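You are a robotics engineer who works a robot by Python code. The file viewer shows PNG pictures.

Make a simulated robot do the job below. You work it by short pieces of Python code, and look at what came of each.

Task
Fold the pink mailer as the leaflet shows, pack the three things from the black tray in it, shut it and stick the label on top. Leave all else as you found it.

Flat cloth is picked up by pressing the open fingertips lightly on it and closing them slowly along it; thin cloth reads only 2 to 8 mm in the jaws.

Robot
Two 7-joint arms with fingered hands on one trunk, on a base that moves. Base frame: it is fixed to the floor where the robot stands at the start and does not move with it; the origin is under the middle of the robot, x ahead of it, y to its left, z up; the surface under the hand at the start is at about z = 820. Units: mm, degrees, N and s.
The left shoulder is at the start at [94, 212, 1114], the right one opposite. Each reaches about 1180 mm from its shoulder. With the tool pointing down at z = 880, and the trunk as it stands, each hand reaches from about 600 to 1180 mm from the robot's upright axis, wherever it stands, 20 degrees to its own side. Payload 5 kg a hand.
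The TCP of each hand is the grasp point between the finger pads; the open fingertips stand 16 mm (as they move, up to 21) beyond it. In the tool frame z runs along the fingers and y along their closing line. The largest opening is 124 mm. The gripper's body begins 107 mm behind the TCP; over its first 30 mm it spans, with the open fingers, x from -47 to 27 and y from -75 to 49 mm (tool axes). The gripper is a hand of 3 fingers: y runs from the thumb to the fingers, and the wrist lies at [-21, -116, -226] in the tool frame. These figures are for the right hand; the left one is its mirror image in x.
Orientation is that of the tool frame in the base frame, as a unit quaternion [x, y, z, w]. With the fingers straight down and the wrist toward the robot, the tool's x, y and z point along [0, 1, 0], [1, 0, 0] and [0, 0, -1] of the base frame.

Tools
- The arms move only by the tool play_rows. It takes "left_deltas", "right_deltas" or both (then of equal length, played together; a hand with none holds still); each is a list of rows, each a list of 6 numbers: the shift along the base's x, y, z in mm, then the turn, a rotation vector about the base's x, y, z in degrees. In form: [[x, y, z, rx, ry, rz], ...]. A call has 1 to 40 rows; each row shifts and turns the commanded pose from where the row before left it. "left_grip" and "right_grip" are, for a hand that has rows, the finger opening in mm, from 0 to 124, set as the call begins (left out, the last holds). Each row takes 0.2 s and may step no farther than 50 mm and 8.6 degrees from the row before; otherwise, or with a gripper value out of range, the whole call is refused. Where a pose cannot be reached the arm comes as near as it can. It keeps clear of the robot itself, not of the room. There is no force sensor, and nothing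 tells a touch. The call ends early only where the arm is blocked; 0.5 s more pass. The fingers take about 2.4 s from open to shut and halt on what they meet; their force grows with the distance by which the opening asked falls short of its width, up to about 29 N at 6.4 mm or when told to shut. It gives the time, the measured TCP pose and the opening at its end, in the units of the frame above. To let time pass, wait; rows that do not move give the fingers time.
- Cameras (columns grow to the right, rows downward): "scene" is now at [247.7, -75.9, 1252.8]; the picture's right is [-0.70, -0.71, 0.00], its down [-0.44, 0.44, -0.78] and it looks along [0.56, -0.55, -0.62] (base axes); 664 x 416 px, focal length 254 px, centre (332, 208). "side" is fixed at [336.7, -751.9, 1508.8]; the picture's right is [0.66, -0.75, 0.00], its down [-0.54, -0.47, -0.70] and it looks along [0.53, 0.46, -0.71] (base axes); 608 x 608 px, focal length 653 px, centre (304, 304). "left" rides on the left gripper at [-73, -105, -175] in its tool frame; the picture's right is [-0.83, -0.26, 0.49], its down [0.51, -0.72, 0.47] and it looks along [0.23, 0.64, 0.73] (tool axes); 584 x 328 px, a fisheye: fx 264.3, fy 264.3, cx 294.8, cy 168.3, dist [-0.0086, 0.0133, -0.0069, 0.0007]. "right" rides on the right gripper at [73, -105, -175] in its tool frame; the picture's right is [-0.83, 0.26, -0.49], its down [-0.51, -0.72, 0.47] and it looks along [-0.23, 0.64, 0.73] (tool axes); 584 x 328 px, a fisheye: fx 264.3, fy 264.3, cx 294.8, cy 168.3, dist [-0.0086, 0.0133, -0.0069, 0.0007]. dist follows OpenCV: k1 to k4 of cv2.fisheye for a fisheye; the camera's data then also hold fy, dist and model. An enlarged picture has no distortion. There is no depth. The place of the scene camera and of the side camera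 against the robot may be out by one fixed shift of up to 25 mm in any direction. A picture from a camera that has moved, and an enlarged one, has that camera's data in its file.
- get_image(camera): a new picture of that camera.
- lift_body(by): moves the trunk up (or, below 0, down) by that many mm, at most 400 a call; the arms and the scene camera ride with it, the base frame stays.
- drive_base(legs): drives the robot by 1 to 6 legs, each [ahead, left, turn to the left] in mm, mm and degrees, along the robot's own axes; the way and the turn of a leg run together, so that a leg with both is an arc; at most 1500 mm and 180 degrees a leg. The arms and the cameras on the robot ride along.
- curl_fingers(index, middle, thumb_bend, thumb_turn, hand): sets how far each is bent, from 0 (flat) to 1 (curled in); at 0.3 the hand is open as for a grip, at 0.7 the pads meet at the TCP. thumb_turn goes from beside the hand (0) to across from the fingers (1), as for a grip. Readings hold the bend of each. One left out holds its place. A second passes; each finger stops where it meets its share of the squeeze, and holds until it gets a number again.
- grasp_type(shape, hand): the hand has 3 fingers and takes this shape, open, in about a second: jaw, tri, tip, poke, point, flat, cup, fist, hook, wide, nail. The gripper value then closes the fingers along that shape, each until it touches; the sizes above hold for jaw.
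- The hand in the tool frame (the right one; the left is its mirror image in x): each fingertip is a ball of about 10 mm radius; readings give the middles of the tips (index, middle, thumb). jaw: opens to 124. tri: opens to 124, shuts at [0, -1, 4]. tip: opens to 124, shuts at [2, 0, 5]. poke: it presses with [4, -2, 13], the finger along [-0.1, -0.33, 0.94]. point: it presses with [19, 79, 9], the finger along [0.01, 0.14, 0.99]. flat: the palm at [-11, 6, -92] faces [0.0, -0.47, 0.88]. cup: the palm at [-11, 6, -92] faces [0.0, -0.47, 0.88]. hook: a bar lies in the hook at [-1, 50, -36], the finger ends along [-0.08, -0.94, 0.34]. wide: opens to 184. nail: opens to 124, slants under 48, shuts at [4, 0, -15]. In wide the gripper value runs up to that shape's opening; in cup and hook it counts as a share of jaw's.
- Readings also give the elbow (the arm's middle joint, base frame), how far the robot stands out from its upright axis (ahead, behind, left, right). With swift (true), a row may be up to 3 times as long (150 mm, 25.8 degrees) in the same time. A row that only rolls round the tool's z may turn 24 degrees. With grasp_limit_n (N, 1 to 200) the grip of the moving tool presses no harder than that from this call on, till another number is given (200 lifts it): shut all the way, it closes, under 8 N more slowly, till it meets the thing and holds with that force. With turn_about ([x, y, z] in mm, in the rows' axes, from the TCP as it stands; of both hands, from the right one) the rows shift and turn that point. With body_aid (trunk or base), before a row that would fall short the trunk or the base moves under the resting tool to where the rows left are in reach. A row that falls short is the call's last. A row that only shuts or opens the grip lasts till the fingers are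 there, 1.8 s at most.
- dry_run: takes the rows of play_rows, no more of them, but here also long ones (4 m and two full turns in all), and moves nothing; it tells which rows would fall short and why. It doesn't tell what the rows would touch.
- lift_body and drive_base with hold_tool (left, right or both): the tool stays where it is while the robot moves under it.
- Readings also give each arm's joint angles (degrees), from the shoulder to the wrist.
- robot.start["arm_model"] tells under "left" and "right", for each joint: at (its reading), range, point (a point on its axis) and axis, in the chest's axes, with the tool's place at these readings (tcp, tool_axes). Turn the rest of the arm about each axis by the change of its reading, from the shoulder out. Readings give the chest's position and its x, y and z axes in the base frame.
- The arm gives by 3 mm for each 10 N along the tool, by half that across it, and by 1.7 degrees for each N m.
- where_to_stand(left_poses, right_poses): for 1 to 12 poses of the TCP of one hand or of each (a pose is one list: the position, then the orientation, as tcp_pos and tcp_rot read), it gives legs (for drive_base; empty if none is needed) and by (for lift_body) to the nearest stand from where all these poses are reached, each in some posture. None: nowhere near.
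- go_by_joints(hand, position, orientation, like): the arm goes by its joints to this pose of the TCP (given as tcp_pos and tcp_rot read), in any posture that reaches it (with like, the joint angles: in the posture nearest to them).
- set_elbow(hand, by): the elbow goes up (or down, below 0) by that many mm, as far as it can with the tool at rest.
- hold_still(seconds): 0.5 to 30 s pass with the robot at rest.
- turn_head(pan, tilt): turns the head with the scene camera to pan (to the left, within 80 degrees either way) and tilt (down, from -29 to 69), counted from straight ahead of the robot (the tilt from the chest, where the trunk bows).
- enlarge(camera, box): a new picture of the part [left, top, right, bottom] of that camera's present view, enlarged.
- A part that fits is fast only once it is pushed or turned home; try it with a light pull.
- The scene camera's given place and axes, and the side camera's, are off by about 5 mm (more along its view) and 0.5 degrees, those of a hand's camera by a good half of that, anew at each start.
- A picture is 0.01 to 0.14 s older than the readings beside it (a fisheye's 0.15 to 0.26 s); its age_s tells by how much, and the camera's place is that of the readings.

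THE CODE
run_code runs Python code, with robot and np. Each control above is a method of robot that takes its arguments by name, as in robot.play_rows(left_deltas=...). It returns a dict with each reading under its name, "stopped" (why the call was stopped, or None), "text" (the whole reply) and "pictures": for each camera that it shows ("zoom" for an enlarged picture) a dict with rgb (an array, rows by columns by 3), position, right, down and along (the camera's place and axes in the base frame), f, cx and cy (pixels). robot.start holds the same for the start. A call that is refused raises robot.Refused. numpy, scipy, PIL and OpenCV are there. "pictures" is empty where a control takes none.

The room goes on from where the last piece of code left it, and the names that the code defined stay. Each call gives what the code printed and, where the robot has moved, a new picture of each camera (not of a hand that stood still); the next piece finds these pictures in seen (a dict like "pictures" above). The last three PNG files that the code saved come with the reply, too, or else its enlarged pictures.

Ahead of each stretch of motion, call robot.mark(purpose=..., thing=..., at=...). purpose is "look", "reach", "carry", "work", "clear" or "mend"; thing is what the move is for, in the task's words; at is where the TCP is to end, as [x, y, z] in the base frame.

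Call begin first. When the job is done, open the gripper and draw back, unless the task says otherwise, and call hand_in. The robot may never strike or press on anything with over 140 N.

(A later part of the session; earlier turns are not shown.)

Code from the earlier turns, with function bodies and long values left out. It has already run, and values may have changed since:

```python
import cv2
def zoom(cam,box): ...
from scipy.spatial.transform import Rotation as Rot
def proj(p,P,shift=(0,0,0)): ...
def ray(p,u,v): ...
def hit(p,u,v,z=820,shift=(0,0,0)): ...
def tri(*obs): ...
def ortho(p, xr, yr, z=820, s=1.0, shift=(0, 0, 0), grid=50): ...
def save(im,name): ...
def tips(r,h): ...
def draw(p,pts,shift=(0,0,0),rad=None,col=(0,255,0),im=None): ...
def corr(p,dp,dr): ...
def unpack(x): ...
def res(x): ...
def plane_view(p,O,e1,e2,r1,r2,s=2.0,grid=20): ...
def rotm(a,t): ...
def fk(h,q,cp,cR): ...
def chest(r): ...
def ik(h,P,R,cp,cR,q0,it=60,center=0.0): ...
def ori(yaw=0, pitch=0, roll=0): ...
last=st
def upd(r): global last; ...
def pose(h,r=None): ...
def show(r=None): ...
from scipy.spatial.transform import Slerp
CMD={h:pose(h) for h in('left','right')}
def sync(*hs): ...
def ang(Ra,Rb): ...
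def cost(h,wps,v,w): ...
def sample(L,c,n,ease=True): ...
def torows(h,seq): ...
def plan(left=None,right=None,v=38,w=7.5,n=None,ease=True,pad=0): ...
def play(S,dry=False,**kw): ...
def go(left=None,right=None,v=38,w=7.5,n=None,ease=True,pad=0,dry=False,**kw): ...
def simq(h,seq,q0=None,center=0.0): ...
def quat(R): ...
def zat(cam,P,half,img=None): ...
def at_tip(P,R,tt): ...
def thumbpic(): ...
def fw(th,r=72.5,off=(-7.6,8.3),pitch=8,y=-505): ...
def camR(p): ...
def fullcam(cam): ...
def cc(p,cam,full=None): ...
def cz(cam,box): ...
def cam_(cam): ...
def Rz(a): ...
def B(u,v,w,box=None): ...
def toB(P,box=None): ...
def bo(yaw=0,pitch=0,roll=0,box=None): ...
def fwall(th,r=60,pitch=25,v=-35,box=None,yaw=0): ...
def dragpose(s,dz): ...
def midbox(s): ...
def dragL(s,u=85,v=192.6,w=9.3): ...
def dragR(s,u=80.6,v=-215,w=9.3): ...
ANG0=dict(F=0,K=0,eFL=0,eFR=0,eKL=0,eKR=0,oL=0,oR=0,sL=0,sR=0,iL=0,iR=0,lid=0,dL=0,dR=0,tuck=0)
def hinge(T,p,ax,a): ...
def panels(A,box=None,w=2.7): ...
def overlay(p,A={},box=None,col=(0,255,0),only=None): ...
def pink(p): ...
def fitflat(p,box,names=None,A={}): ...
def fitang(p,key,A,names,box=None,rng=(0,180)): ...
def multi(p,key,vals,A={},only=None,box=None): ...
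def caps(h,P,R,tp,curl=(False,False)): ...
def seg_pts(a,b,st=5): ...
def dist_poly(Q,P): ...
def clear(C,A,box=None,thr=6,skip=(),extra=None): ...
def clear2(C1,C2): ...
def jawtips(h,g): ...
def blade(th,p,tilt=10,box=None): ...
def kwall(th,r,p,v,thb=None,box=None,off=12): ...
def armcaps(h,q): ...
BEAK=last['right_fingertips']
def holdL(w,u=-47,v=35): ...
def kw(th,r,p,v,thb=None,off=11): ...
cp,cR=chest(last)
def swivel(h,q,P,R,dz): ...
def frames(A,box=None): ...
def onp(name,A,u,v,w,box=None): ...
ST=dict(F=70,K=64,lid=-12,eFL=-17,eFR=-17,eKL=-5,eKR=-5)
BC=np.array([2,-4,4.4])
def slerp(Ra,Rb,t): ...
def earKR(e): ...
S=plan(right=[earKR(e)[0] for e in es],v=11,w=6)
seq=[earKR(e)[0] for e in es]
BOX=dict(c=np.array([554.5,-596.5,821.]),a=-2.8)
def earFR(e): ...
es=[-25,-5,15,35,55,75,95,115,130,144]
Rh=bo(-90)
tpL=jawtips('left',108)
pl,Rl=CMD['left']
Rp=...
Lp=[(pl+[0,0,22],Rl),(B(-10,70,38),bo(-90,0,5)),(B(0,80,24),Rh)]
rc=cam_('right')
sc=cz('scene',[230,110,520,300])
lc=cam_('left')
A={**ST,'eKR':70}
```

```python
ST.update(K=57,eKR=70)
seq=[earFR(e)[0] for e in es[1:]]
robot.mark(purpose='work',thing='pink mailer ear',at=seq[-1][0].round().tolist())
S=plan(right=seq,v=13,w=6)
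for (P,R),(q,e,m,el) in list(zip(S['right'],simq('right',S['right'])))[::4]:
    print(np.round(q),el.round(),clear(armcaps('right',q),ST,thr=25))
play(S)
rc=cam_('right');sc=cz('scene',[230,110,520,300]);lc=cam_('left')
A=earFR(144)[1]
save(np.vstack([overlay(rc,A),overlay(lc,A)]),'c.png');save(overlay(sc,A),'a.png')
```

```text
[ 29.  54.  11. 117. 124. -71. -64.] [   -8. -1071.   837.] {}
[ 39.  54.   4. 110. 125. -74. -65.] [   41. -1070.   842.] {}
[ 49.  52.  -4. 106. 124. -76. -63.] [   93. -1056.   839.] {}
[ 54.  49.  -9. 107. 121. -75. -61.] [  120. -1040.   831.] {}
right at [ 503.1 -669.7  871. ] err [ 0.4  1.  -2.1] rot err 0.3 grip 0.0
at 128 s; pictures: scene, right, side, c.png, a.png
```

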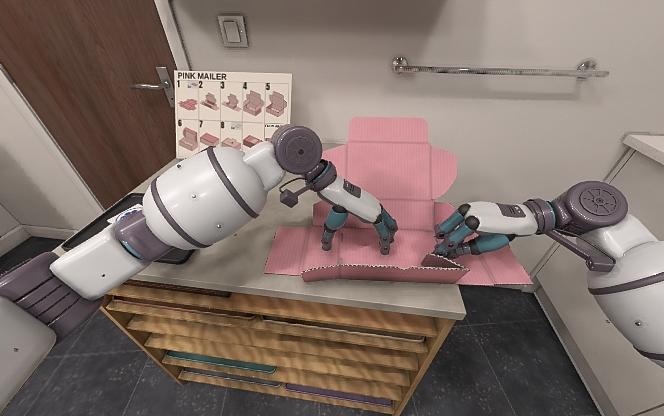

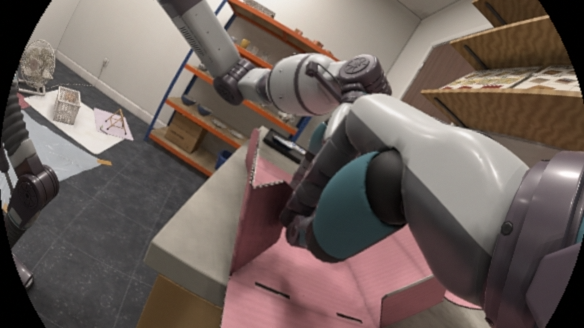

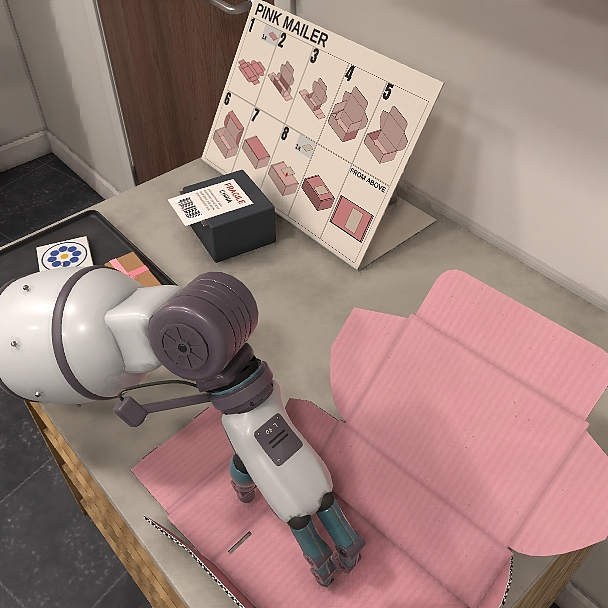

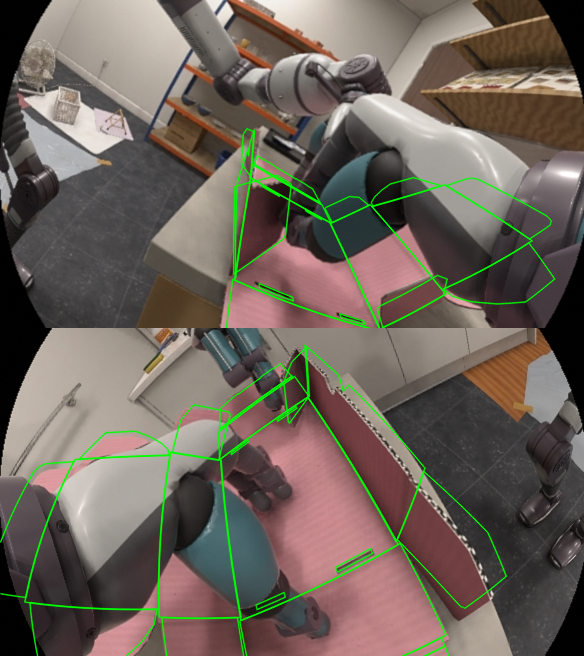

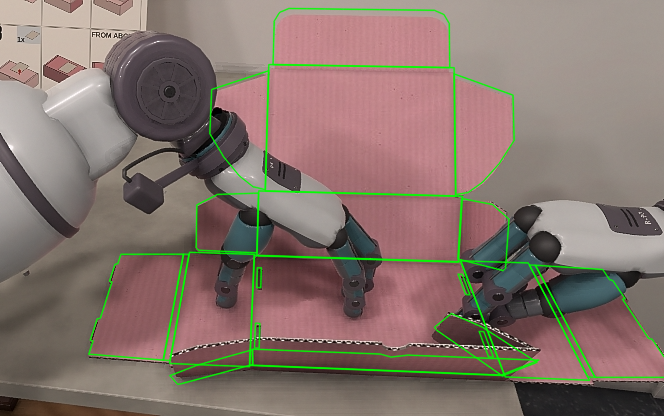

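```python
ST.update(F=69,eFR=72)
def sideR(al,ph,d,pitch,u=0,off=12.5):
    A={**ST,'oR':al,'sR':ph/2,'iR':ph/2}
    return at_tip(onp('iR',A,u,-199.5-d,-off),bo(90,pitch),BC),A
rel_=[earFR(e)[0] for e in(120,95,70,56)]
under=[at_tip(B(-25,-215,48),bo(90,45),BC),at_tip(B(0,-296,25),bo(90,62),BC),at_tip(B(0,-298,-18),bo(90,70),BC),at_tip(B(0,-262,-20),bo(90,72),BC)]
RA=[(5,5,58,72),(18,14,50,72),(35,24,38,70),(52,31,30,65),(70,37,26,58),(87,42,25,52)]
for a in RA:
    (P,R),A=sideR(*a);print(a,toB(P+R@BC),clear(caps('right',P,R,BEAK),A,thr=4))
for P,R in under: print(clear(caps('right',P,R,BEAK),ST,thr=6))
S=plan(right=rel_+under,v=24,w=6);play(S,dry=True)
S2=plan(right=rel_+under+[sideR(*a)[0] for a in RA],v=24,w=6);play(S2,dry=True)
for (P,R),(q,e,m,el) in list(zip(S2['right'],simq('right',S2['right'])))[::3]:
    print(np.round(q),el.round(),clear(armcaps('right',q),ST,thr=25))
```

```text
(5, 5, 58, 72) [  -0.  -258.7    5.2] {'index2-iR': -9, 'index3-iR': -8, 'indextip-iR': -10}
(18, 14, 50, 72) [  -0.  -245.    42.2] {'index2-iR': -7, 'index3-iR': -6, 'indextip-iR': -4}
(35, 24, 38, 70) [  -0.  -215.3   74.9] {'index2-iR': 3, 'index3-iR': 4, 'indextip-iR': -1}
(52, 31, 30, 65) [   0.  -183.9   95. ] {'indextip-iR': 0}
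(70, 37, 26, 58) [   0.  -149.2  107.8] {'indextip-iR': 1, 'thumbtip-iR': 2}
(87, 42, 25, 52) [   0.  -114.5  111.2] {'indextip-iR': 2, 'thumbtip-iR': 0}
{}
{}
{}
{'index2-iR': -7, 'index3-iR': -6, 'indextip-iR': -4}
every row is in reach
right fingertips at the last pose, as now bent (base frame): [[539.0, -856.0, 805.0], [554.0, -930.0, 824.0], [549.0, -862.0, 797.0]]
every row is in reach
right fingertips at the last pose, as now bent (base frame): [[547.0, -707.0, 936.0], [562.0, -770.0, 978.0], [557.0, -715.0, 929.0]]
[ 54.  49.  -9. 109. 121. -74. -60.] [  120. -1037.   825.] {}
[ 49.  52.  -3. 106. 124. -76. -63.] [   91. -1056.   838.] {}
[ 50.  51.  -1.  95. 131. -85. -70.] [   99. -1052.   836.] {}
[ 52.  47.   2.  80. 140. -95. -77.] [  115. -1033.   818.] {}
[  54.   42.    2.   67.  145. -103.  -83.] [ 134. -999.  791.] {}
[ 52.  40.   3.  73. 147. -97. -81.] [ 127. -988.  777.] {}
[ 52.  41.   3.  83. 147. -90. -76.] [ 125. -995.  783.] {}
[ 55.  44.  -1.  92. 140. -82. -70.] [  135. -1010.   802.] {}
[ 59.  46.  -7.  99. 133. -77. -64.] [  152. -1020.   822.] {}
at 128 s; pictures: scene, side
```

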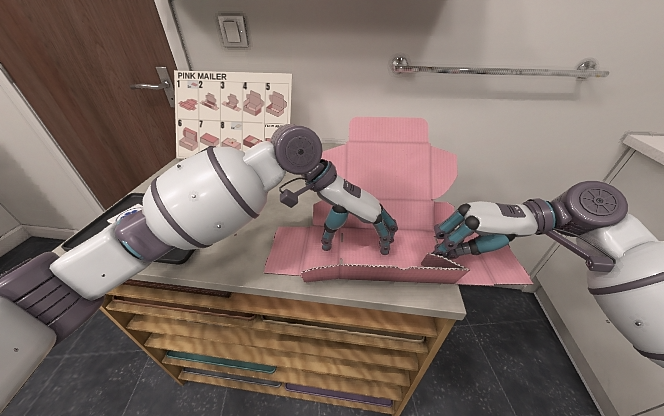

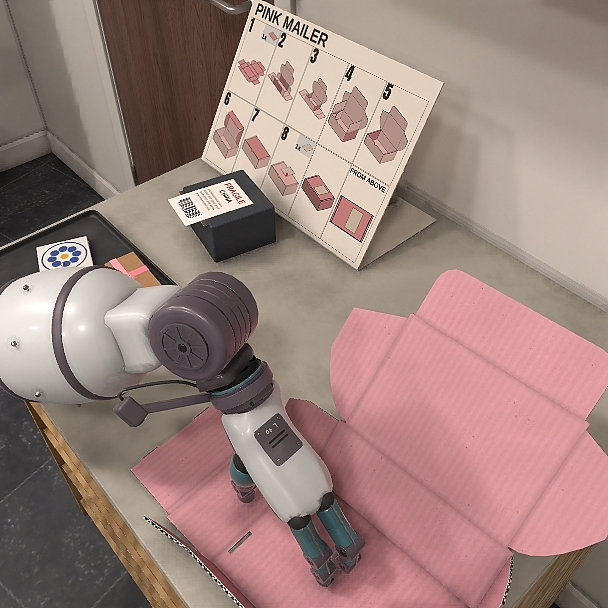

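```python
robot.mark(purpose='reach',thing='pink mailer side wall',at=under[2][0].round().tolist())
go(right=rel_+under[:3],v=24,w=6)
zq=zat('scene',B(0,-200,20),60);rc=cam_('right')
save(overlay(zq,ST),'a.png');save(overlay(rc,ST),'c.png')
```

```text
right at [ 542.1 -897.5  804.5] err [ 0.3 -0.5 -3.8] rot err 0.0 grip 0.0
at 132 s; pictures: scene, right, side, a.png, c.png
```

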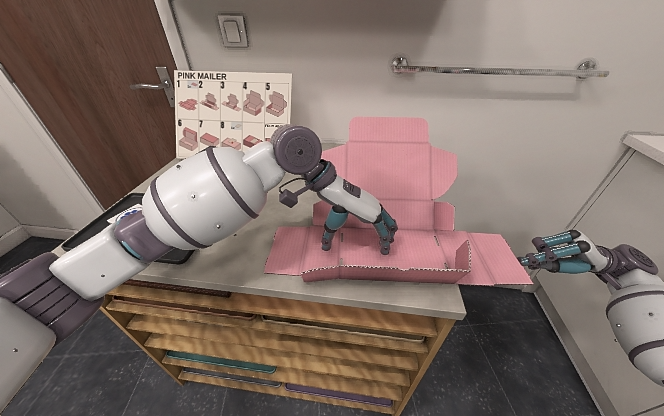

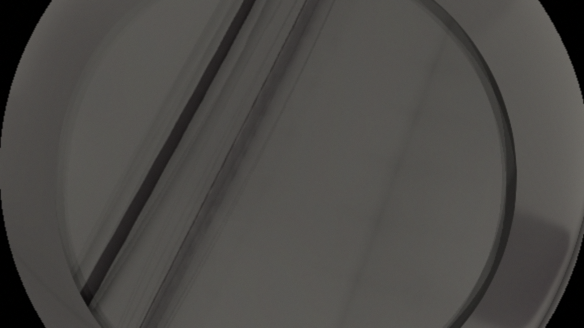

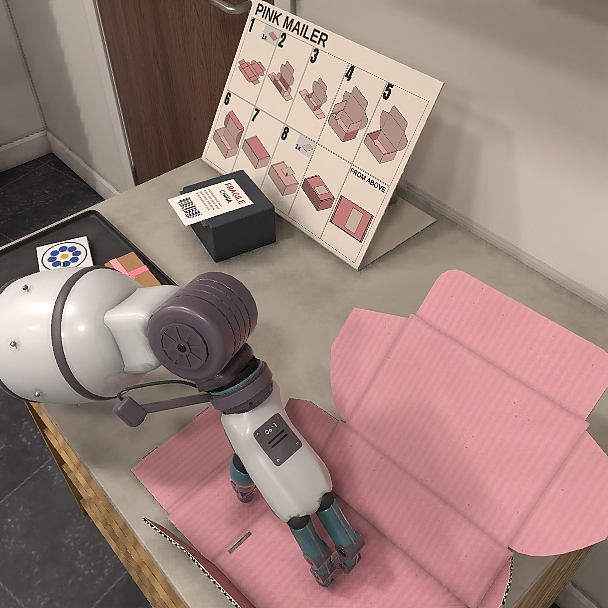

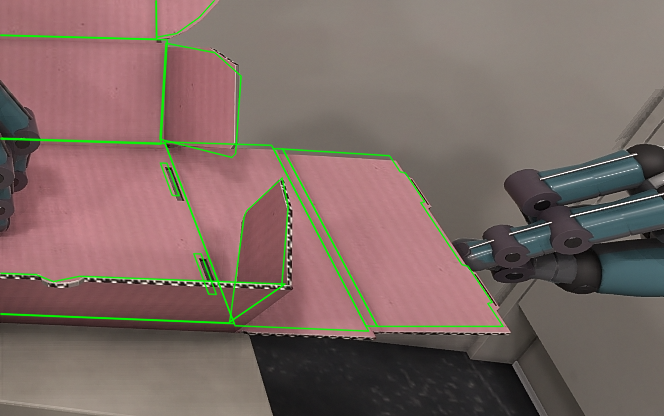

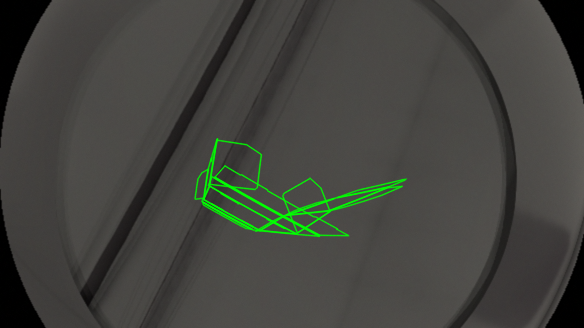

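```python
seq=[at_tip(B(0,-260,-17),bo(90,70),BC)]+[sideR(*a)[0] for a in RA]
robot.mark(purpose='work',thing='pink mailer side wall',at=seq[-1][0].round().tolist())
go(right=seq,v=16,w=6)
A=sideR(*RA[-1])[1]
zq=zat('scene',B(0,-100,50),70);lc=cam_('left');zl=zat('left',B(0,-115,60),70)
save(overlay(zq,A),'a.png');save(overlay(zl,A),'c.png');save(zq['rgb'],'b.png')
```

```text
right at [ 551.6 -713.1  936.4] err [ 0.7 -1.1 -1.6] rot err 0.2 grip 0.0
at 136 s; pictures: scene, right, side, a.png, c.png, b.png
```

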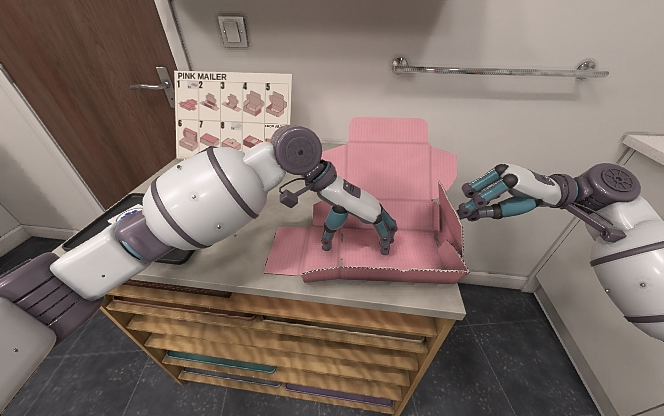

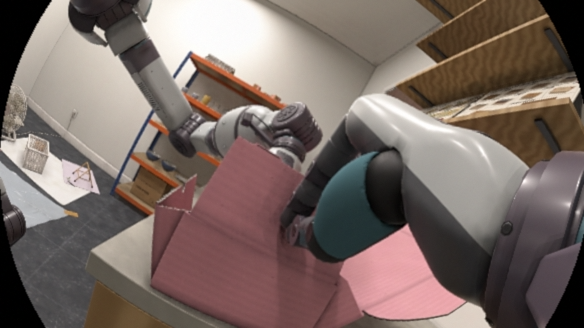

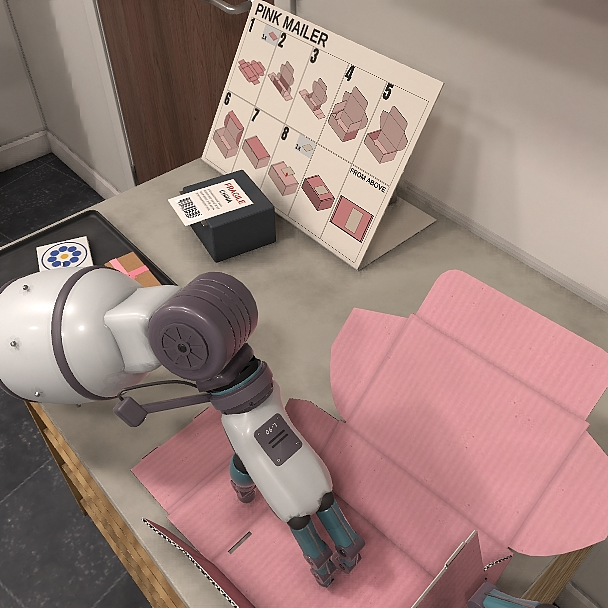

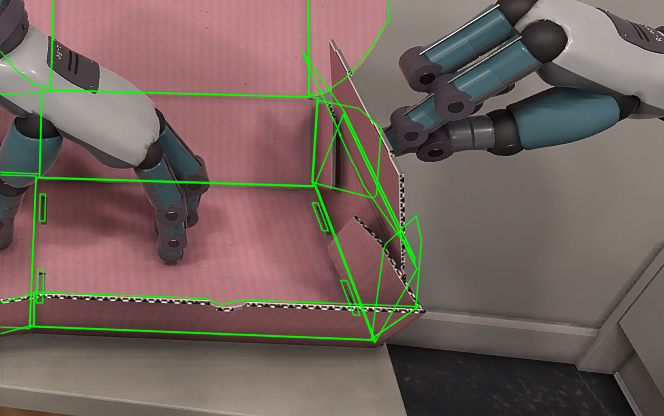

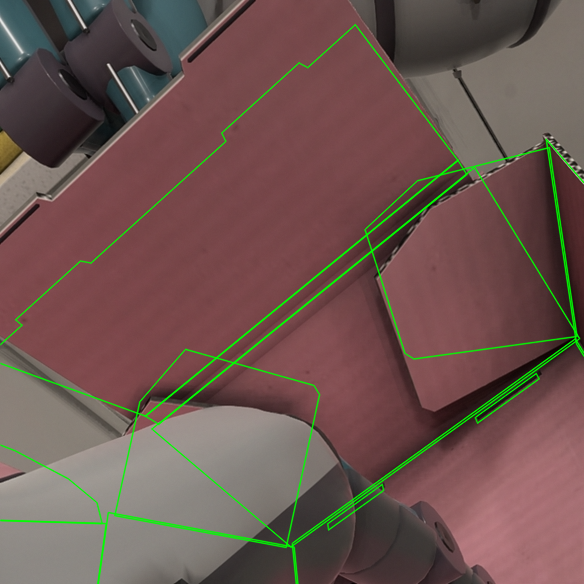

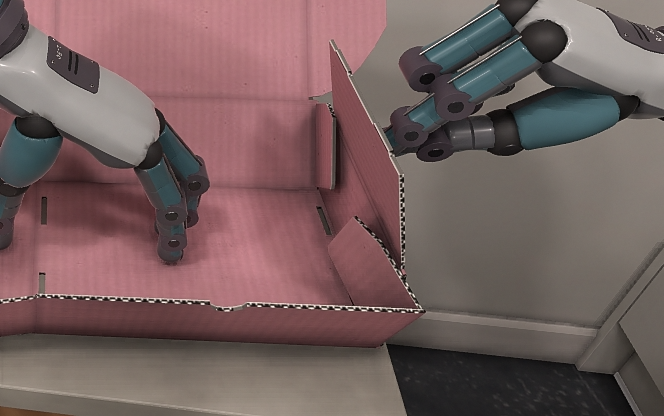

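```python
BOX=dict(c=np.array([553.5,-596.8,821.]),a=-2.9)
ST.update(oR=45,sR=5,iR=5,F=67)
OBS={'tray':np.array([[515,-140,852],[750,-175,852],[790,130,852],[555,165,852.]]),'disp':np.array([[815,-135,902],[925,-170,902],[955,-65,902],[800,-20,902.]]),
     'leaflet':np.array([[950,-305,821],[1000,100,821],[1075,90,1100],[1025,-315,1100.]])}
BCL=BC*[-1,1,1];BEAKL=(np.array(BEAK)*[-1,1,1]).tolist()
def earKL(e):
    dK=np.interp(e,[0,45,90,145],[0,3,2,-3]);A={**ST,'K':ST['K']+dK,'eKL':e}
    return at_tip(onp('eKL',A,76.5+np.interp(e,[-15,70],[40,28]),114.5+56,-np.interp(e,[-15,70],[16,12.5])),bo(np.interp(e,[0,80],[-100,-95]),35),BCL),A
def earFL(e):
    dF=np.interp(e,[0,45,90,145],[0,3,0,-2]);A={**ST,'F':ST['F']+dF,'eFL':e,'eKL':70}
    return at_tip(onp('eFL',A,-76.5-np.interp(e,[-20,40],[40,28]),114.5+56,-np.interp(e,[-25,40],[16,12.0])),bo(np.interp(e,[-20,60,145],[-78,-86,-90]),35),BCL),A
TIP70=[[2,45,5],[-13,-4,-57],[0,-46,4]];RH=(B(0,-50,17),bo(90))
print(clear(caps('right',*RH,TIP70),ST,thr=10))
q=np.array(last['left_joint angles'])
for f,es_ in((earKL,[-15,10,35,55,75,95,115,130,144]),(earFL,[-28,-5,15,35,55,75,95,115,130,144])):
  for e in es_:
    (P,R),A=f(e);q=ik('left',P,R,cp,cR,q)[0];C=caps('left',P,R,BEAKL)
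    print(e,toB(P+R@BCL),clear(C+armcaps('left',q),A,thr=5,extra=OBS),clear2(C,caps('right',*RH,TIP70))[0])
```

```text
{'indextip-floor': 0, 'indextip-table': 2, 'thumbtip-floor': -1, 'thumbtip-table': 2}
-15 [124.5 164.1  17.9] {'index2-eKL': -13, 'index3-eKL': -12, 'indextip-eKL': -10, 'middle1-dL': -7, 'middle2-dL': -5, 'thumb2-eKL': -1, 'thumbtip-eKL': 1, 'thumbtip-table': 3, 'fore-tray': -3} 181
10 [101.4 172.5  28.8] {'index2-eKL': -13, 'index3-eKL': -12, 'indextip-eKL': -10, 'fore-tray': 2} 174
35 [ 76.5 169.2  39.7] {'index2-eKL': -11, 'index3-eKL': -10, 'indextip-eKL': -8} 159
55 [ 59.2 158.5  46.3] {'index2-eKL': -7, 'index3-eKL': -6, 'indextip-eKL': -4} 142
75 [ 47.3 142.4  51.2] {'index2-eKL': -2, 'index3-eKL': -2, 'indextip-eKL': -2} 123
95 [ 42.5 123.5  55. ] {'index2-eKL': 3, 'index3-eKL': 4, 'indextip-eKL': -1} 103
115 [ 44.5 103.4  55.9] {'indextip-eKL': 1, 'thumbtip-eKL': 3} 85
130 [49.8 89.2 53.9] {'indextip-eKL': 2, 'thumbtip-eKL': 1} 75
144 [57.2 77.4 50. ] {'indextip-eKL': 4, 'thumbtip-eKL': -1} 70
-28 [-130.5  155.8   21.9] {'index2-eFL': -3, 'index3-eFL': -1, 'indextip-eFL': 1, 'thumb2-eFL': -7, 'thumbtip-eFL': -7} 162
-5 [-110.3  168.9   27.3] {'index2-eFL': -5, 'index3-eFL': -3, 'indextip-eFL': -1, 'thumb2-eFL': 0, 'thumbtip-eFL': 0} 163
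15 [-88.8 172.5  32. ] {'index2-eFL': -5, 'index3-eFL': -3, 'indextip-eFL': -1, 'middle2-eFL': 3, 'middle3-eFL': 3, 'thumbtip-eFL': 3} 158
35 [-67.2 168.2  35.9] {'index2-eFL': -4, 'index3-eFL': -3, 'indextip-eFL': -1, 'middle2-eFL': 3, 'middle3-eFL': 3, 'thumbtip-eFL': 3} 148
55 [-50.7 157.6  41.1] {'index2-eFL': -2, 'index3-eFL': -2, 'indextip-eFL': -1, 'thumbtip-eFL': 4} 134
75 [-40.1 141.9  46.3] {'index2-eFL': -1, 'index3-eFL': 0, 'indextip-eFL': -2} 119
95 [-35.2 123.   49.6] {'index2-eFL': 1, 'index3-eFL': 2, 'indextip-eFL': -3} 99
115 [-36.3 103.   49.9] {'index2-eFL': 3, 'index3-eFL': 4, 'indextip-eFL': -3} 80
130 [-41.2  88.8  48.2] {'index2-eFL': 4, 'index3-eFL': 5, 'indextip-eFL': -3, 'thumbtip-eFL': 5} 69
144 [-48.6  77.1  45.3] {'indextip-eFL': -2, 'thumbtip-eFL': 4} 59
at 136 s; pictures: none, as the robot has not moved
```

```python
def earKL(e):
    dK=np.interp(e,[0,45,90,145],[0,3,2,-3]);A={**ST,'K':ST['K']+dK,'eKL':e}
    return at_tip(onp('eKL',A,76.5+np.interp(e,[-15,70],[42,28]),114.5+np.interp(e,[-15,50],[63,56]),-np.interp(e,[-15,70],[17,12.5])),bo(np.interp(e,[0,80],[-92,-92]),np.interp(e,[0,80],[30,32]),np.interp(e,[0,75],[-12,0])),BCL),A
eK=[-10,12,35,55,75,95,115,130,144]
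pl,Rl=CMD['left']
Lp=[(pl+[0,0,30],Rl),at_tip(B(20,170,100),bo(-90,18),BCL),at_tip(B(70,215,75),bo(-92,28,-6),BCL),at_tip(B(125,205,35),bo(-92,30,-12),BCL),earKL(-10)[0]]
q=np.array(last['left_joint angles'])
S=plan(left=Lp,v=25)
for P,R in S['left'][3::2]:
    q=ik('left',P,R,cp,cR,q)[0];print(toB(P),np.round(q),clear(caps('left',P,R,BEAKL)+armcaps('left',q),ST,thr=8,extra=OBS))
for e in eK:
    (P,R),A=earKL(e);q=ik('left',P,R,cp,cR,q)[0];C=caps('left',P,R,BEAKL)
    print(e,toB(P+R@BCL),clear(C+armcaps('left',q),A,thr=8,extra=OBS))
Rback=[sideR(*a)[0] for a in[(72,25,27,56),(55,16,32,56),(40,10,40,54)]]
Rp=[at_tip(B(0,-255,110),bo(90,45),BC),at_tip(B(0,-235,160),bo(90,32),BC),(B(0,-130,150),bo(90,12)),(B(0,-55,90),bo(90,0)),(B(0,-50,28),bo(90))]
S=plan(right=Rback+Rp,v=25)
for P,R in S['right'][6::2]: print(toB(P),clear(caps('right',P,R,TIP70 if toB(P)[1]>-200 else BEAK),ST,thr=8))
```

```text
[  9.9 117.6  68.5] [ 95.  35. -53. 104.  95. -76. -33.] {}
[ 18.8 154.5  95.7] [ 92.  38. -47. 103. 102. -74. -39.] {}
[ 43.  186.6  95.1] [ 90.  39. -43.  97. 110. -75. -47.] {}
[ 75.9 212.8  78.1] [ 89.  37. -41.  86. 116. -79. -54.] {}
[113.4 206.2  50.9] [ 90.  32. -43.  76. 117. -81. -57.] {'indextip-eKL': 8}
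[126.7 181.   29.9] [ 91.  29. -44.  72. 116. -81. -58.] {'palm-dL': 7, 'index2-eKL': -3, 'index3-eKL': -2, 'indextip-eKL': 0, 'middle1-dL': 0, 'middle2-dL': 5}
-10 [123.  172.9  20.3] {'palm-dL': -3, 'index2-eKL': -8, 'index3-eKL': -7, 'indextip-eKL': -5, 'middle1-dL': -7, 'middle2-dL': 4, 'thumb2-eKL': 5, 'thumbtip-eKL': 5, 'thumbtip-table': 5, 'fore-tray': 7}
12 [100.  176.8  31. ] {'index2-eKL': -11, 'index3-eKL': -9, 'indextip-eKL': -7, 'middle1-dL': 5, 'middle2-dL': 5}
35 [ 76.4 170.7  40.7] {'index2-eKL': -11, 'index3-eKL': -9, 'indextip-eKL': -7}
55 [ 59.5 158.7  46.6] {'index2-eKL': -8, 'index3-eKL': -7, 'indextip-eKL': -5}
75 [ 47.3 142.4  51.2] {'index2-eKL': -4, 'index3-eKL': -3, 'indextip-eKL': -3, 'thumbtip-eKL': 7}
95 [ 42.5 123.5  55. ] {'index2-eKL': 2, 'index3-eKL': 2, 'indextip-eKL': -1, 'thumbtip-eKL': 6}
115 [ 44.5 103.4  55.9] {'index2-eKL': 7, 'index3-eKL': 8, 'indextip-eKL': 0, 'thumbtip-eKL': 4}
130 [49.8 89.2 53.9] {'indextip-eKL': 2, 'thumbtip-eKL': 2}
144 [57.2 77.4 50. ] {'indextip-eKL': 3, 'thumbtip-eKL': 0}
[   2.  -244.4  106.1] {}
[   2.  -242.8  145.2] {}
[   1.5 -210.2  162.2] {}
[   0.7 -164.3  155.2] {'thumbtip-iR': 8}
[  -0.  -120.8  142.6] {}
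[  0.  -84.5 113.6] {}
[  0.  -54.3  81.3] {}
[  0.  -50.8  38.4] {}
at 136 s; pictures: none, as the robot has not moved
```

```python
robot.mark(purpose='clear',thing='pink mailer side wall',at=Rp[1][0].round().tolist())
go(right=Rback+Rp[:1],v=26)
robot.mark(purpose='reach',thing='pink mailer ear',at=earKL(0)[0][0].round().tolist())
go(left=Lp[:2],right=[Rp[1],(B(0,-130,165),bo(90,12)),Rp[3],Rp[4]],v=30,right_grip=70)
r=upd(robot.grasp_type(shape='tip',hand='left'))
L2=[at_tip(B(65,218,78),bo(-92,28,-3),BCL),at_tip(B(116,212,36),bo(-92,34,-5),BCL)]
go(left=L2,right=[(B(0,-50,12),bo(90))],v=15,left_grip=2,pad=2)
show();print(last['left_fingertips'],[toB(t) for t in tips(last,'right')])
sc=cz('scene',[230,110,520,300]);sd=cam_('side')
save(overlay(sc,ST),'a.png');save(overlay(sd,ST),'b.png')
```

```text
right at [ 544.  -852.6  937. ] err [ 1.4 -0.7  0.1] rot err 0.3 grip 0.0
left at [ 584.7 -429.3  923.7] err [ 0.8  1.3 -2.7] rot err 0.3 grip 108.7
right at [ 550.7 -648.2  848. ] err [-0.3 -1.5 -1. ] rot err 0.1 grip 67.8
left at [ 682.3 -389.8  861. ] err [-0.2  2.2 -1.7] rot err 0.5 grip 83.2
right at [ 552.3 -646.   838.5] err [1.3 0.7 5.5] rot err 0.5 grip 69.0
left [ 682.3 -389.8  861. ] grip 83.2 tip [0.38, 0.93, 0.47, 1.0] q [ 87.  33. -40.  77. 118. -79. -64.] elb [328. -18. 882.] 
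   tips [[680.8, -439.7, 889.1], [701.4, -356.2, 904.8], [682.7, -357.3, 835.1]]
right [ 552.3 -646.   838.5] grip 69.0 tip [0.47, 0.93, 0.49, 1.0] q [ 80.  48. -36. 109.  92. -86. -40.] elb [  245. -1019.   896.] 
   tips [[554.1, -601.9, 833.6], [565.1, -651.1, 896.0], [550.3, -692.5, 835.2]]
t 147.0 base [-106.4, -467.9, 0.0] chest [-32.8, -469.9, 1126.0]
[[0.1, 57.1, 4.3], [12.7, -4.0, -56.9], [0.0, -41.4, 3.6]] [array([ 0.9, -5.1, 12.6]), array([ 14.3, -53.6,  75. ]), array([  1.6, -95.8,  14.2])]
at 147 s; pictures: scene, right, left, side, a.png, b.png
```

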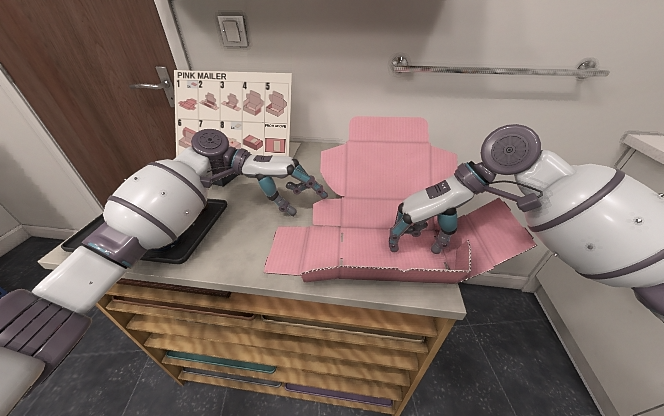

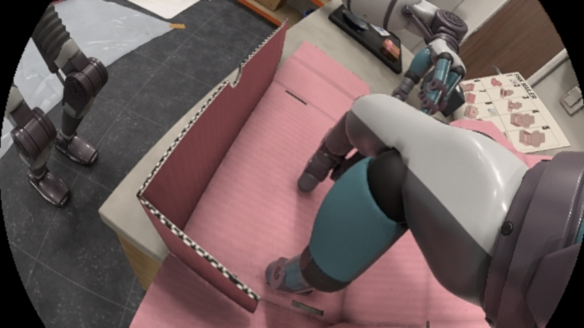

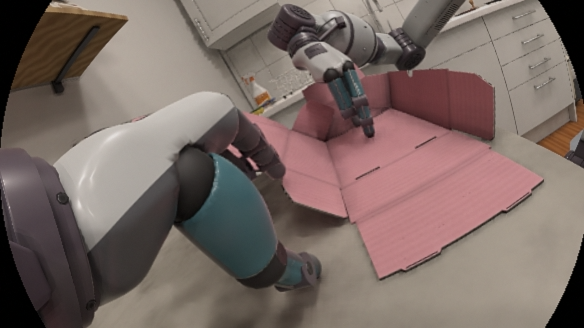

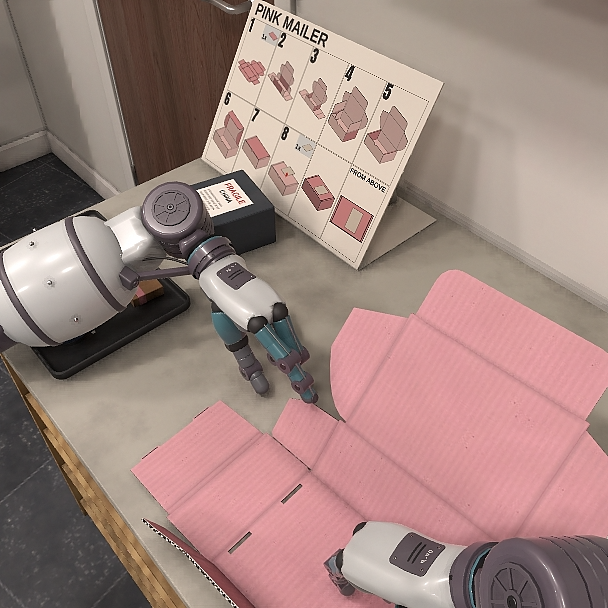

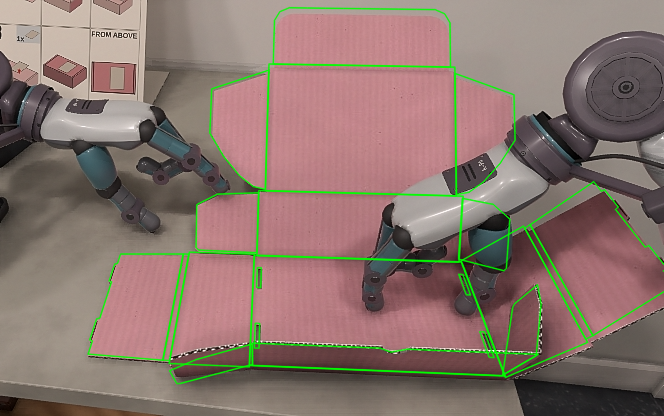

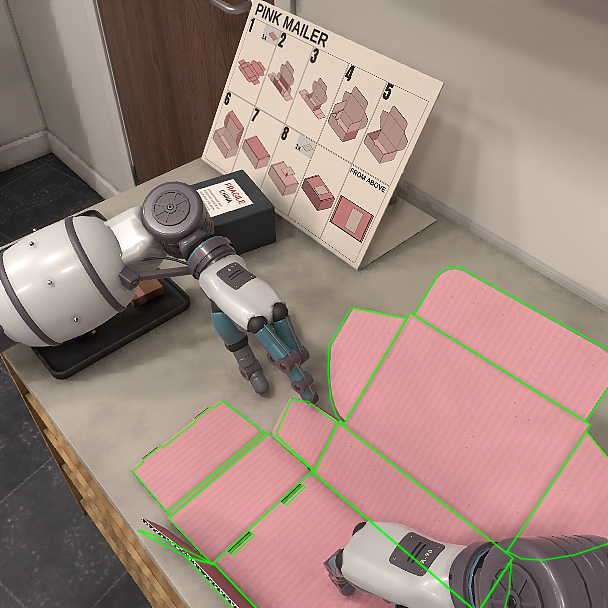

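```python
r=robot.get_image(camera='side');print(r['text'][:600])
za=zat('side',tips(last,'left')[0],55);zb=zat('left',tips(last,'left')[0],50)
save(za['rgb'],'a.png');save(zb['rgb'],'b.png')
print(clear(armcaps('left',last['left_joint angles']),ST,thr=30,extra=OBS))
```

```text
taken
{'fore-tray': 8, 'fore2-tray': 26}
at 149 s; pictures: a.png, b.png
```

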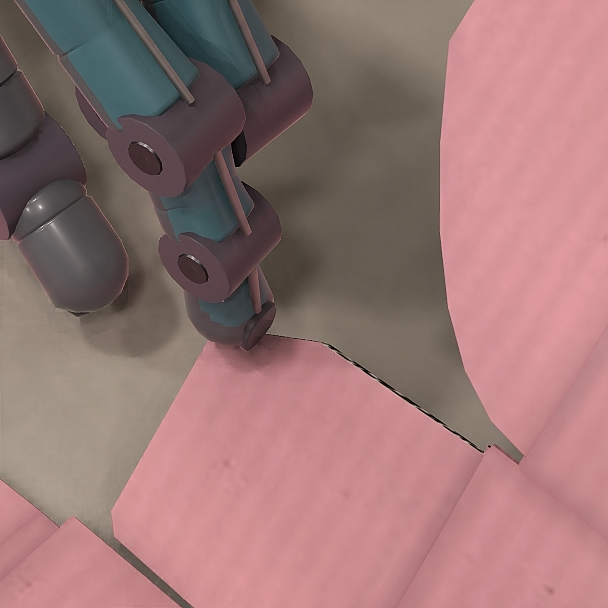

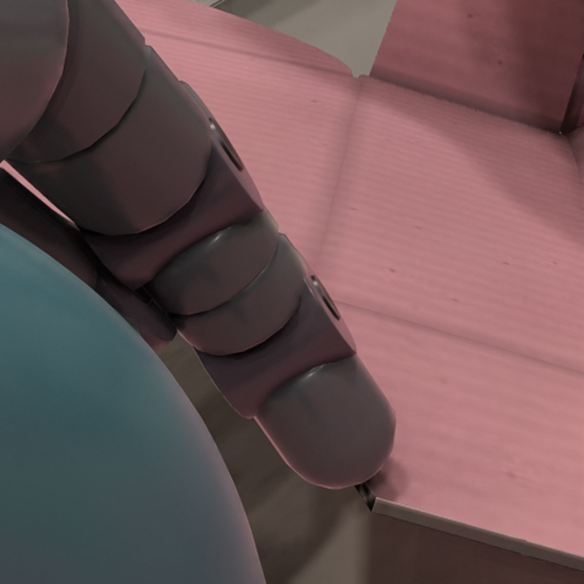

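```python
go(left=[at_tip(B(124,236,42),bo(-92,34,-5),BCL)],v=12,left_grip=0,pad=6)
show();print(last['left_fingertips'])
```

```text
left at [ 692.7 -365.9  866.9] err [ 1.   2.5 -1.8] rot err 0.5 grip 0.0
left [ 692.7 -365.9  866.9] grip 0.0 tip [0.7, 1.0, 0.7, 1.0] q [ 88.  33. -38.  74. 119. -81. -65.] elb [334. -18. 891.] 
   tips [[687.2, -374.3, 867.9], [714.0, -325.4, 923.0], [693.5, -363.0, 860.3]]
right [ 552.2 -645.9  838.8] grip 71.7 tip [0.47, 0.93, 0.45, 1.0] q [ 80.  48. -37. 109.  92. -86. -40.] elb [  247. -1016.   897.] 
   tips [[554.5, -600.3, 833.6], [565.0, -650.4, 896.4], [548.4, -692.3, 835.0]]
t 152.8 base [-106.4, -467.9, 0.0] chest [-33.0, -469.6, 1126.1]
[[-4.9, 7.7, 4.4], [13.3, -3.0, -71.1], [1.1, -6.1, 3.8]]
at 153 s; pictures: scene, left, side
```

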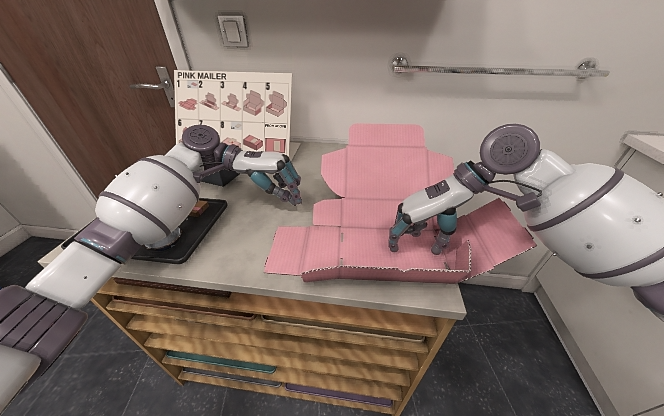

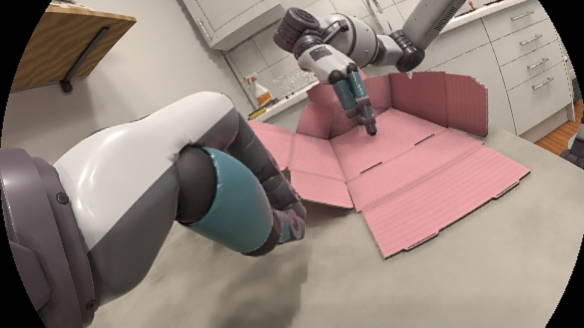

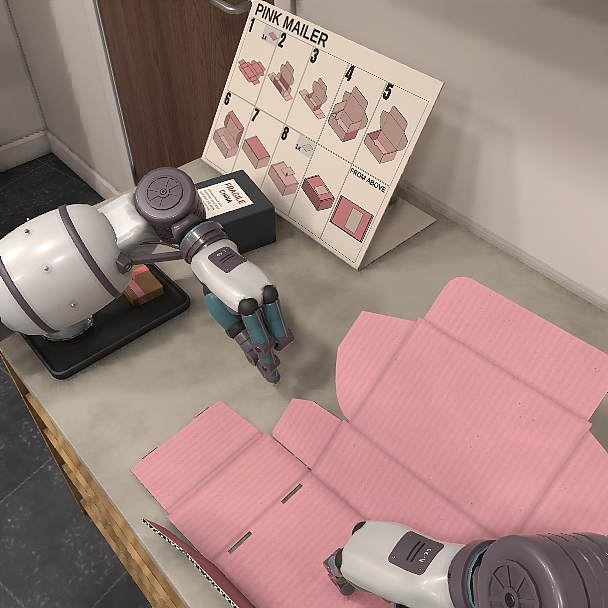

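```python
from scipy.ndimage import map_coordinates
from scipy.optimize import minimize
def edgefit(pics,A,keys,names,box=None,fitbox=False,verbose=True):
    box=box or BOX;G=[]
    for p in pics:
        m=pink(p).astype(np.uint8);m=cv2.morphologyEx(m,cv2.MORPH_OPEN,np.ones((3,3)));m=cv2.morphologyEx(m,cv2.MORPH_CLOSE,np.ones((3,3)))
        e=cv2.Canny(m*255,50,100);G.append(cv2.distanceTransform(255-e,cv2.DIST_L2,3))
    def unp(x):
        a={**A,**dict(zip(keys,x[:len(keys)]))};b=box if not fitbox else dict(c=np.array([x[-3],x[-2],821]),a=x[-1]/3);return a,b
    def f(x,cap):
        a,b=unp(x);PN=panels(a,b,w=1.5);Q=np.vstack([np.linspace(s,t,max(2,int(np.linalg.norm(t-s)/6)),endpoint=False) for n in names for s,t in zip(PN[n],np.roll(PN[n],-1,0))])
        c=0
        for p,g in zip(pics,G):
            uv=proj(p,Q);c+=np.mean(np.minimum(map_coordinates(g,[uv[:,1],uv[:,0]],order=1,mode='constant',cval=cap),cap))
        return c
    x=np.array([A.get(k,0) for k in keys]+([*box['c'][:2],box['a']*3] if fitbox else []),float)
    for cap,s in((12,4),(4,2)):
        x=minimize(f,x,args=(cap,),method='Nelder-Mead',options=dict(initial_simplex=x+np.vstack([np.zeros(len(x)),np.eye(len(x))*s]),xatol=0.1,fatol=1e-3,maxfev=600)).x
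    a,b=unp(x)
    if verbose:print({k:round(a[k],1) for k in keys},b)
    return a,b
sc=cz('scene',[230,110,520,300]);sd=cam_('side')
A,_=edgefit([sc,sd],{**ST,'K':51},['K','lid','eKL'],['tuck','dL','dR','eKL'])
save(overlay(sc,A),'a.png');save(overlay(sd,A),'b.png')
```

```text
{'K': np.float64(50.9), 'lid': np.float64(-16.6), 'eKL': np.float64(3.1)} {'c': array([ 553.5, -596.8,  821. ]), 'a': -2.9}
at 153 s; pictures: a.png, b.png
```

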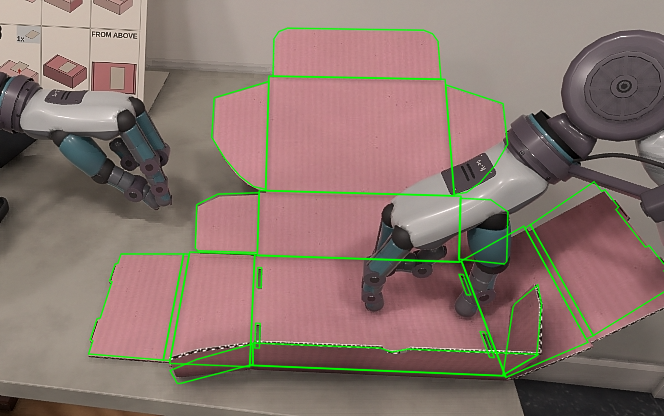

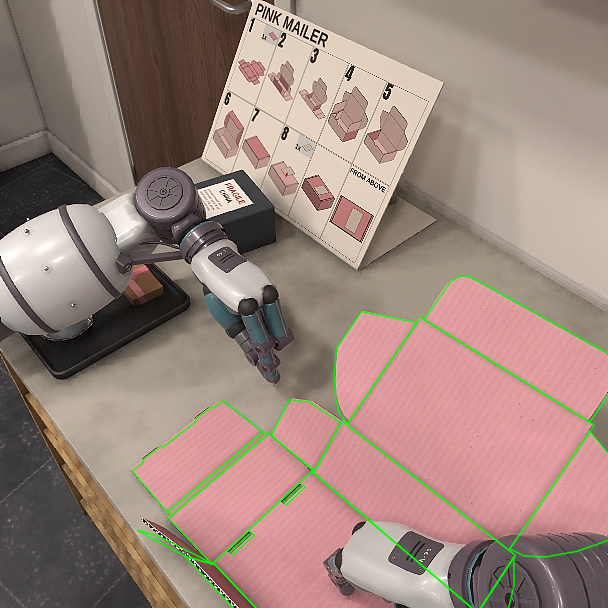

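```python
ST.update(K=51,lid=-16.6,eKL=3,eFL=-12)
BEAKL=last['left_fingertips'];BCL=np.array([-2,1,4.1])
def earKL(e):
    dK=np.interp(e,[0,45,90,145],[0,4,3,0]);A={**ST,'K':ST['K']+dK,'eKL':e}
    return at_tip(onp('eKL',A,76.5+np.interp(e,[0,35,75,115,144],[54,46,34,22,15]),114.5+np.interp(e,[0,50],[60,56]),-np.interp(e,[0,70],[17,12.5])),bo(-92,np.interp(e,[0,80],[31,36])),BCL),A
eK=[3,18,35,55,75,95,115,130,144]
seq=[at_tip(B(127,202,38),bo(-92,31),BCL)]+[earKL(e)[0] for e in eK]
q=np.array(last['left_joint angles']);ok=True
for e in eK:
    (P,R),A=earKL(e);q=ik('left',P,R,cp,cR,q)[0];C=caps('left',P,R,BEAKL)
    print(e,toB(P+R@BCL),clear(C+armcaps('left',q),A,thr=8,extra=OBS),clear2(C,caps('right',*pose('right'),last['right_fingertips']))[0])
```

```text
3 [121.6 175.1  33.6] {'index2-eKL': -7, 'index3-eKL': -7, 'indextip-eKL': -7, 'thumb2-eKL': 8, 'thumbtip-eKL': 6, 'fore-tray': 8} 184
18 [105.5 175.5  42.1] {'index2-eKL': -8, 'index3-eKL': -8, 'indextip-eKL': -8} 175
35 [ 87.6 170.6  50.1] {'index2-eKL': -9, 'index3-eKL': -9, 'indextip-eKL': -7} 162
55 [ 69.1 158.8  55.6] {'index2-eKL': -8, 'index3-eKL': -8, 'indextip-eKL': -6} 143
75 [ 55.3 142.4  58.5] {'index2-eKL': -3, 'index3-eKL': -3, 'indextip-eKL': -4, 'thumbtip-eKL': 8} 123
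95 [ 47.1 123.5  57.7] {'index2-eKL': 3, 'index3-eKL': 3, 'indextip-eKL': -3, 'thumbtip-eKL': 6} 102
115 [ 44.8 103.4  53.3] {'indextip-eKL': -1, 'thumbtip-eKL': 3} 83
130 [47.1 89.2 47.9] {'indextip-eKL': 1, 'thumbtip-eKL': 1, 'fore-tray': 6} 71
144 [51.6 77.4 40.8] {'indextip-eKL': 3, 'thumbtip-eKL': 0, 'fore-tray': 3} 64
at 153 s; pictures: none, as the robot has not moved
```

```python
robot.mark(purpose='work',thing='pink mailer ear',at=seq[-1][0].round().tolist())
r=upd(robot.set_elbow(hand='left',by=80));print(r['left_elbow'],r['left_joint angles'],pose('left')[0]-CMD['left'][0],pose('right')[0]-CMD['right'][0])
go(left=seq,v=13,w=6)
show()
sc=cz('scene',[230,110,520,300]);sd=cam_('side')
A,_=edgefit([sc,sd],{**ST,'eKL':144},['K','lid'],['tuck','dL','dR'])
save(overlay(sc,A),'a.png');save(overlay(sd,A),'b.png')
```

```text
[334.9, 30.2, 966.8] [99.1, 40.7, -62.4, 74.3, 137.0, -71.0, -73.2] [-0.3  2.5 -0.7] [1.  0.2 5.6]
left at [ 610.  -516.4  863.3] err [-1.2  2.7 -1.3] rot err 0.1 grip 0.0
left [ 610.  -516.4  863.3] grip 0.0 tip [0.7, 1.0, 0.7, 1.0] q [ 96.  39. -65.  94. 130. -51. -66.] elb [337.  15. 939.] 
   tips [[605.8, -523.7, 863.4], [627.0, -473.4, 919.0], [612.4, -513.4, 856.9]]
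right [ 551.5 -648.2  839.3] grip 63.9 tip [0.51, 0.94, 0.48, 1.0] q [ 80.  48. -37. 109.  92. -86. -40.] elb [  244. -1021.   896.] 
   tips [[552.7, -609.5, 835.3], [564.1, -653.5, 898.5], [548.1, -695.1, 834.8]]
t 158.4 base [-106.5, -467.9, 0.0] chest [-34.3, -469.1, 1127.4]
{'K': np.float64(55.5), 'lid': np.float64(-13.6)} {'c': array([ 553.5, -596.8,  821. ]), 'a': -2.9}
at 158 s; pictures: scene, right, left, side, a.png, b.png
```

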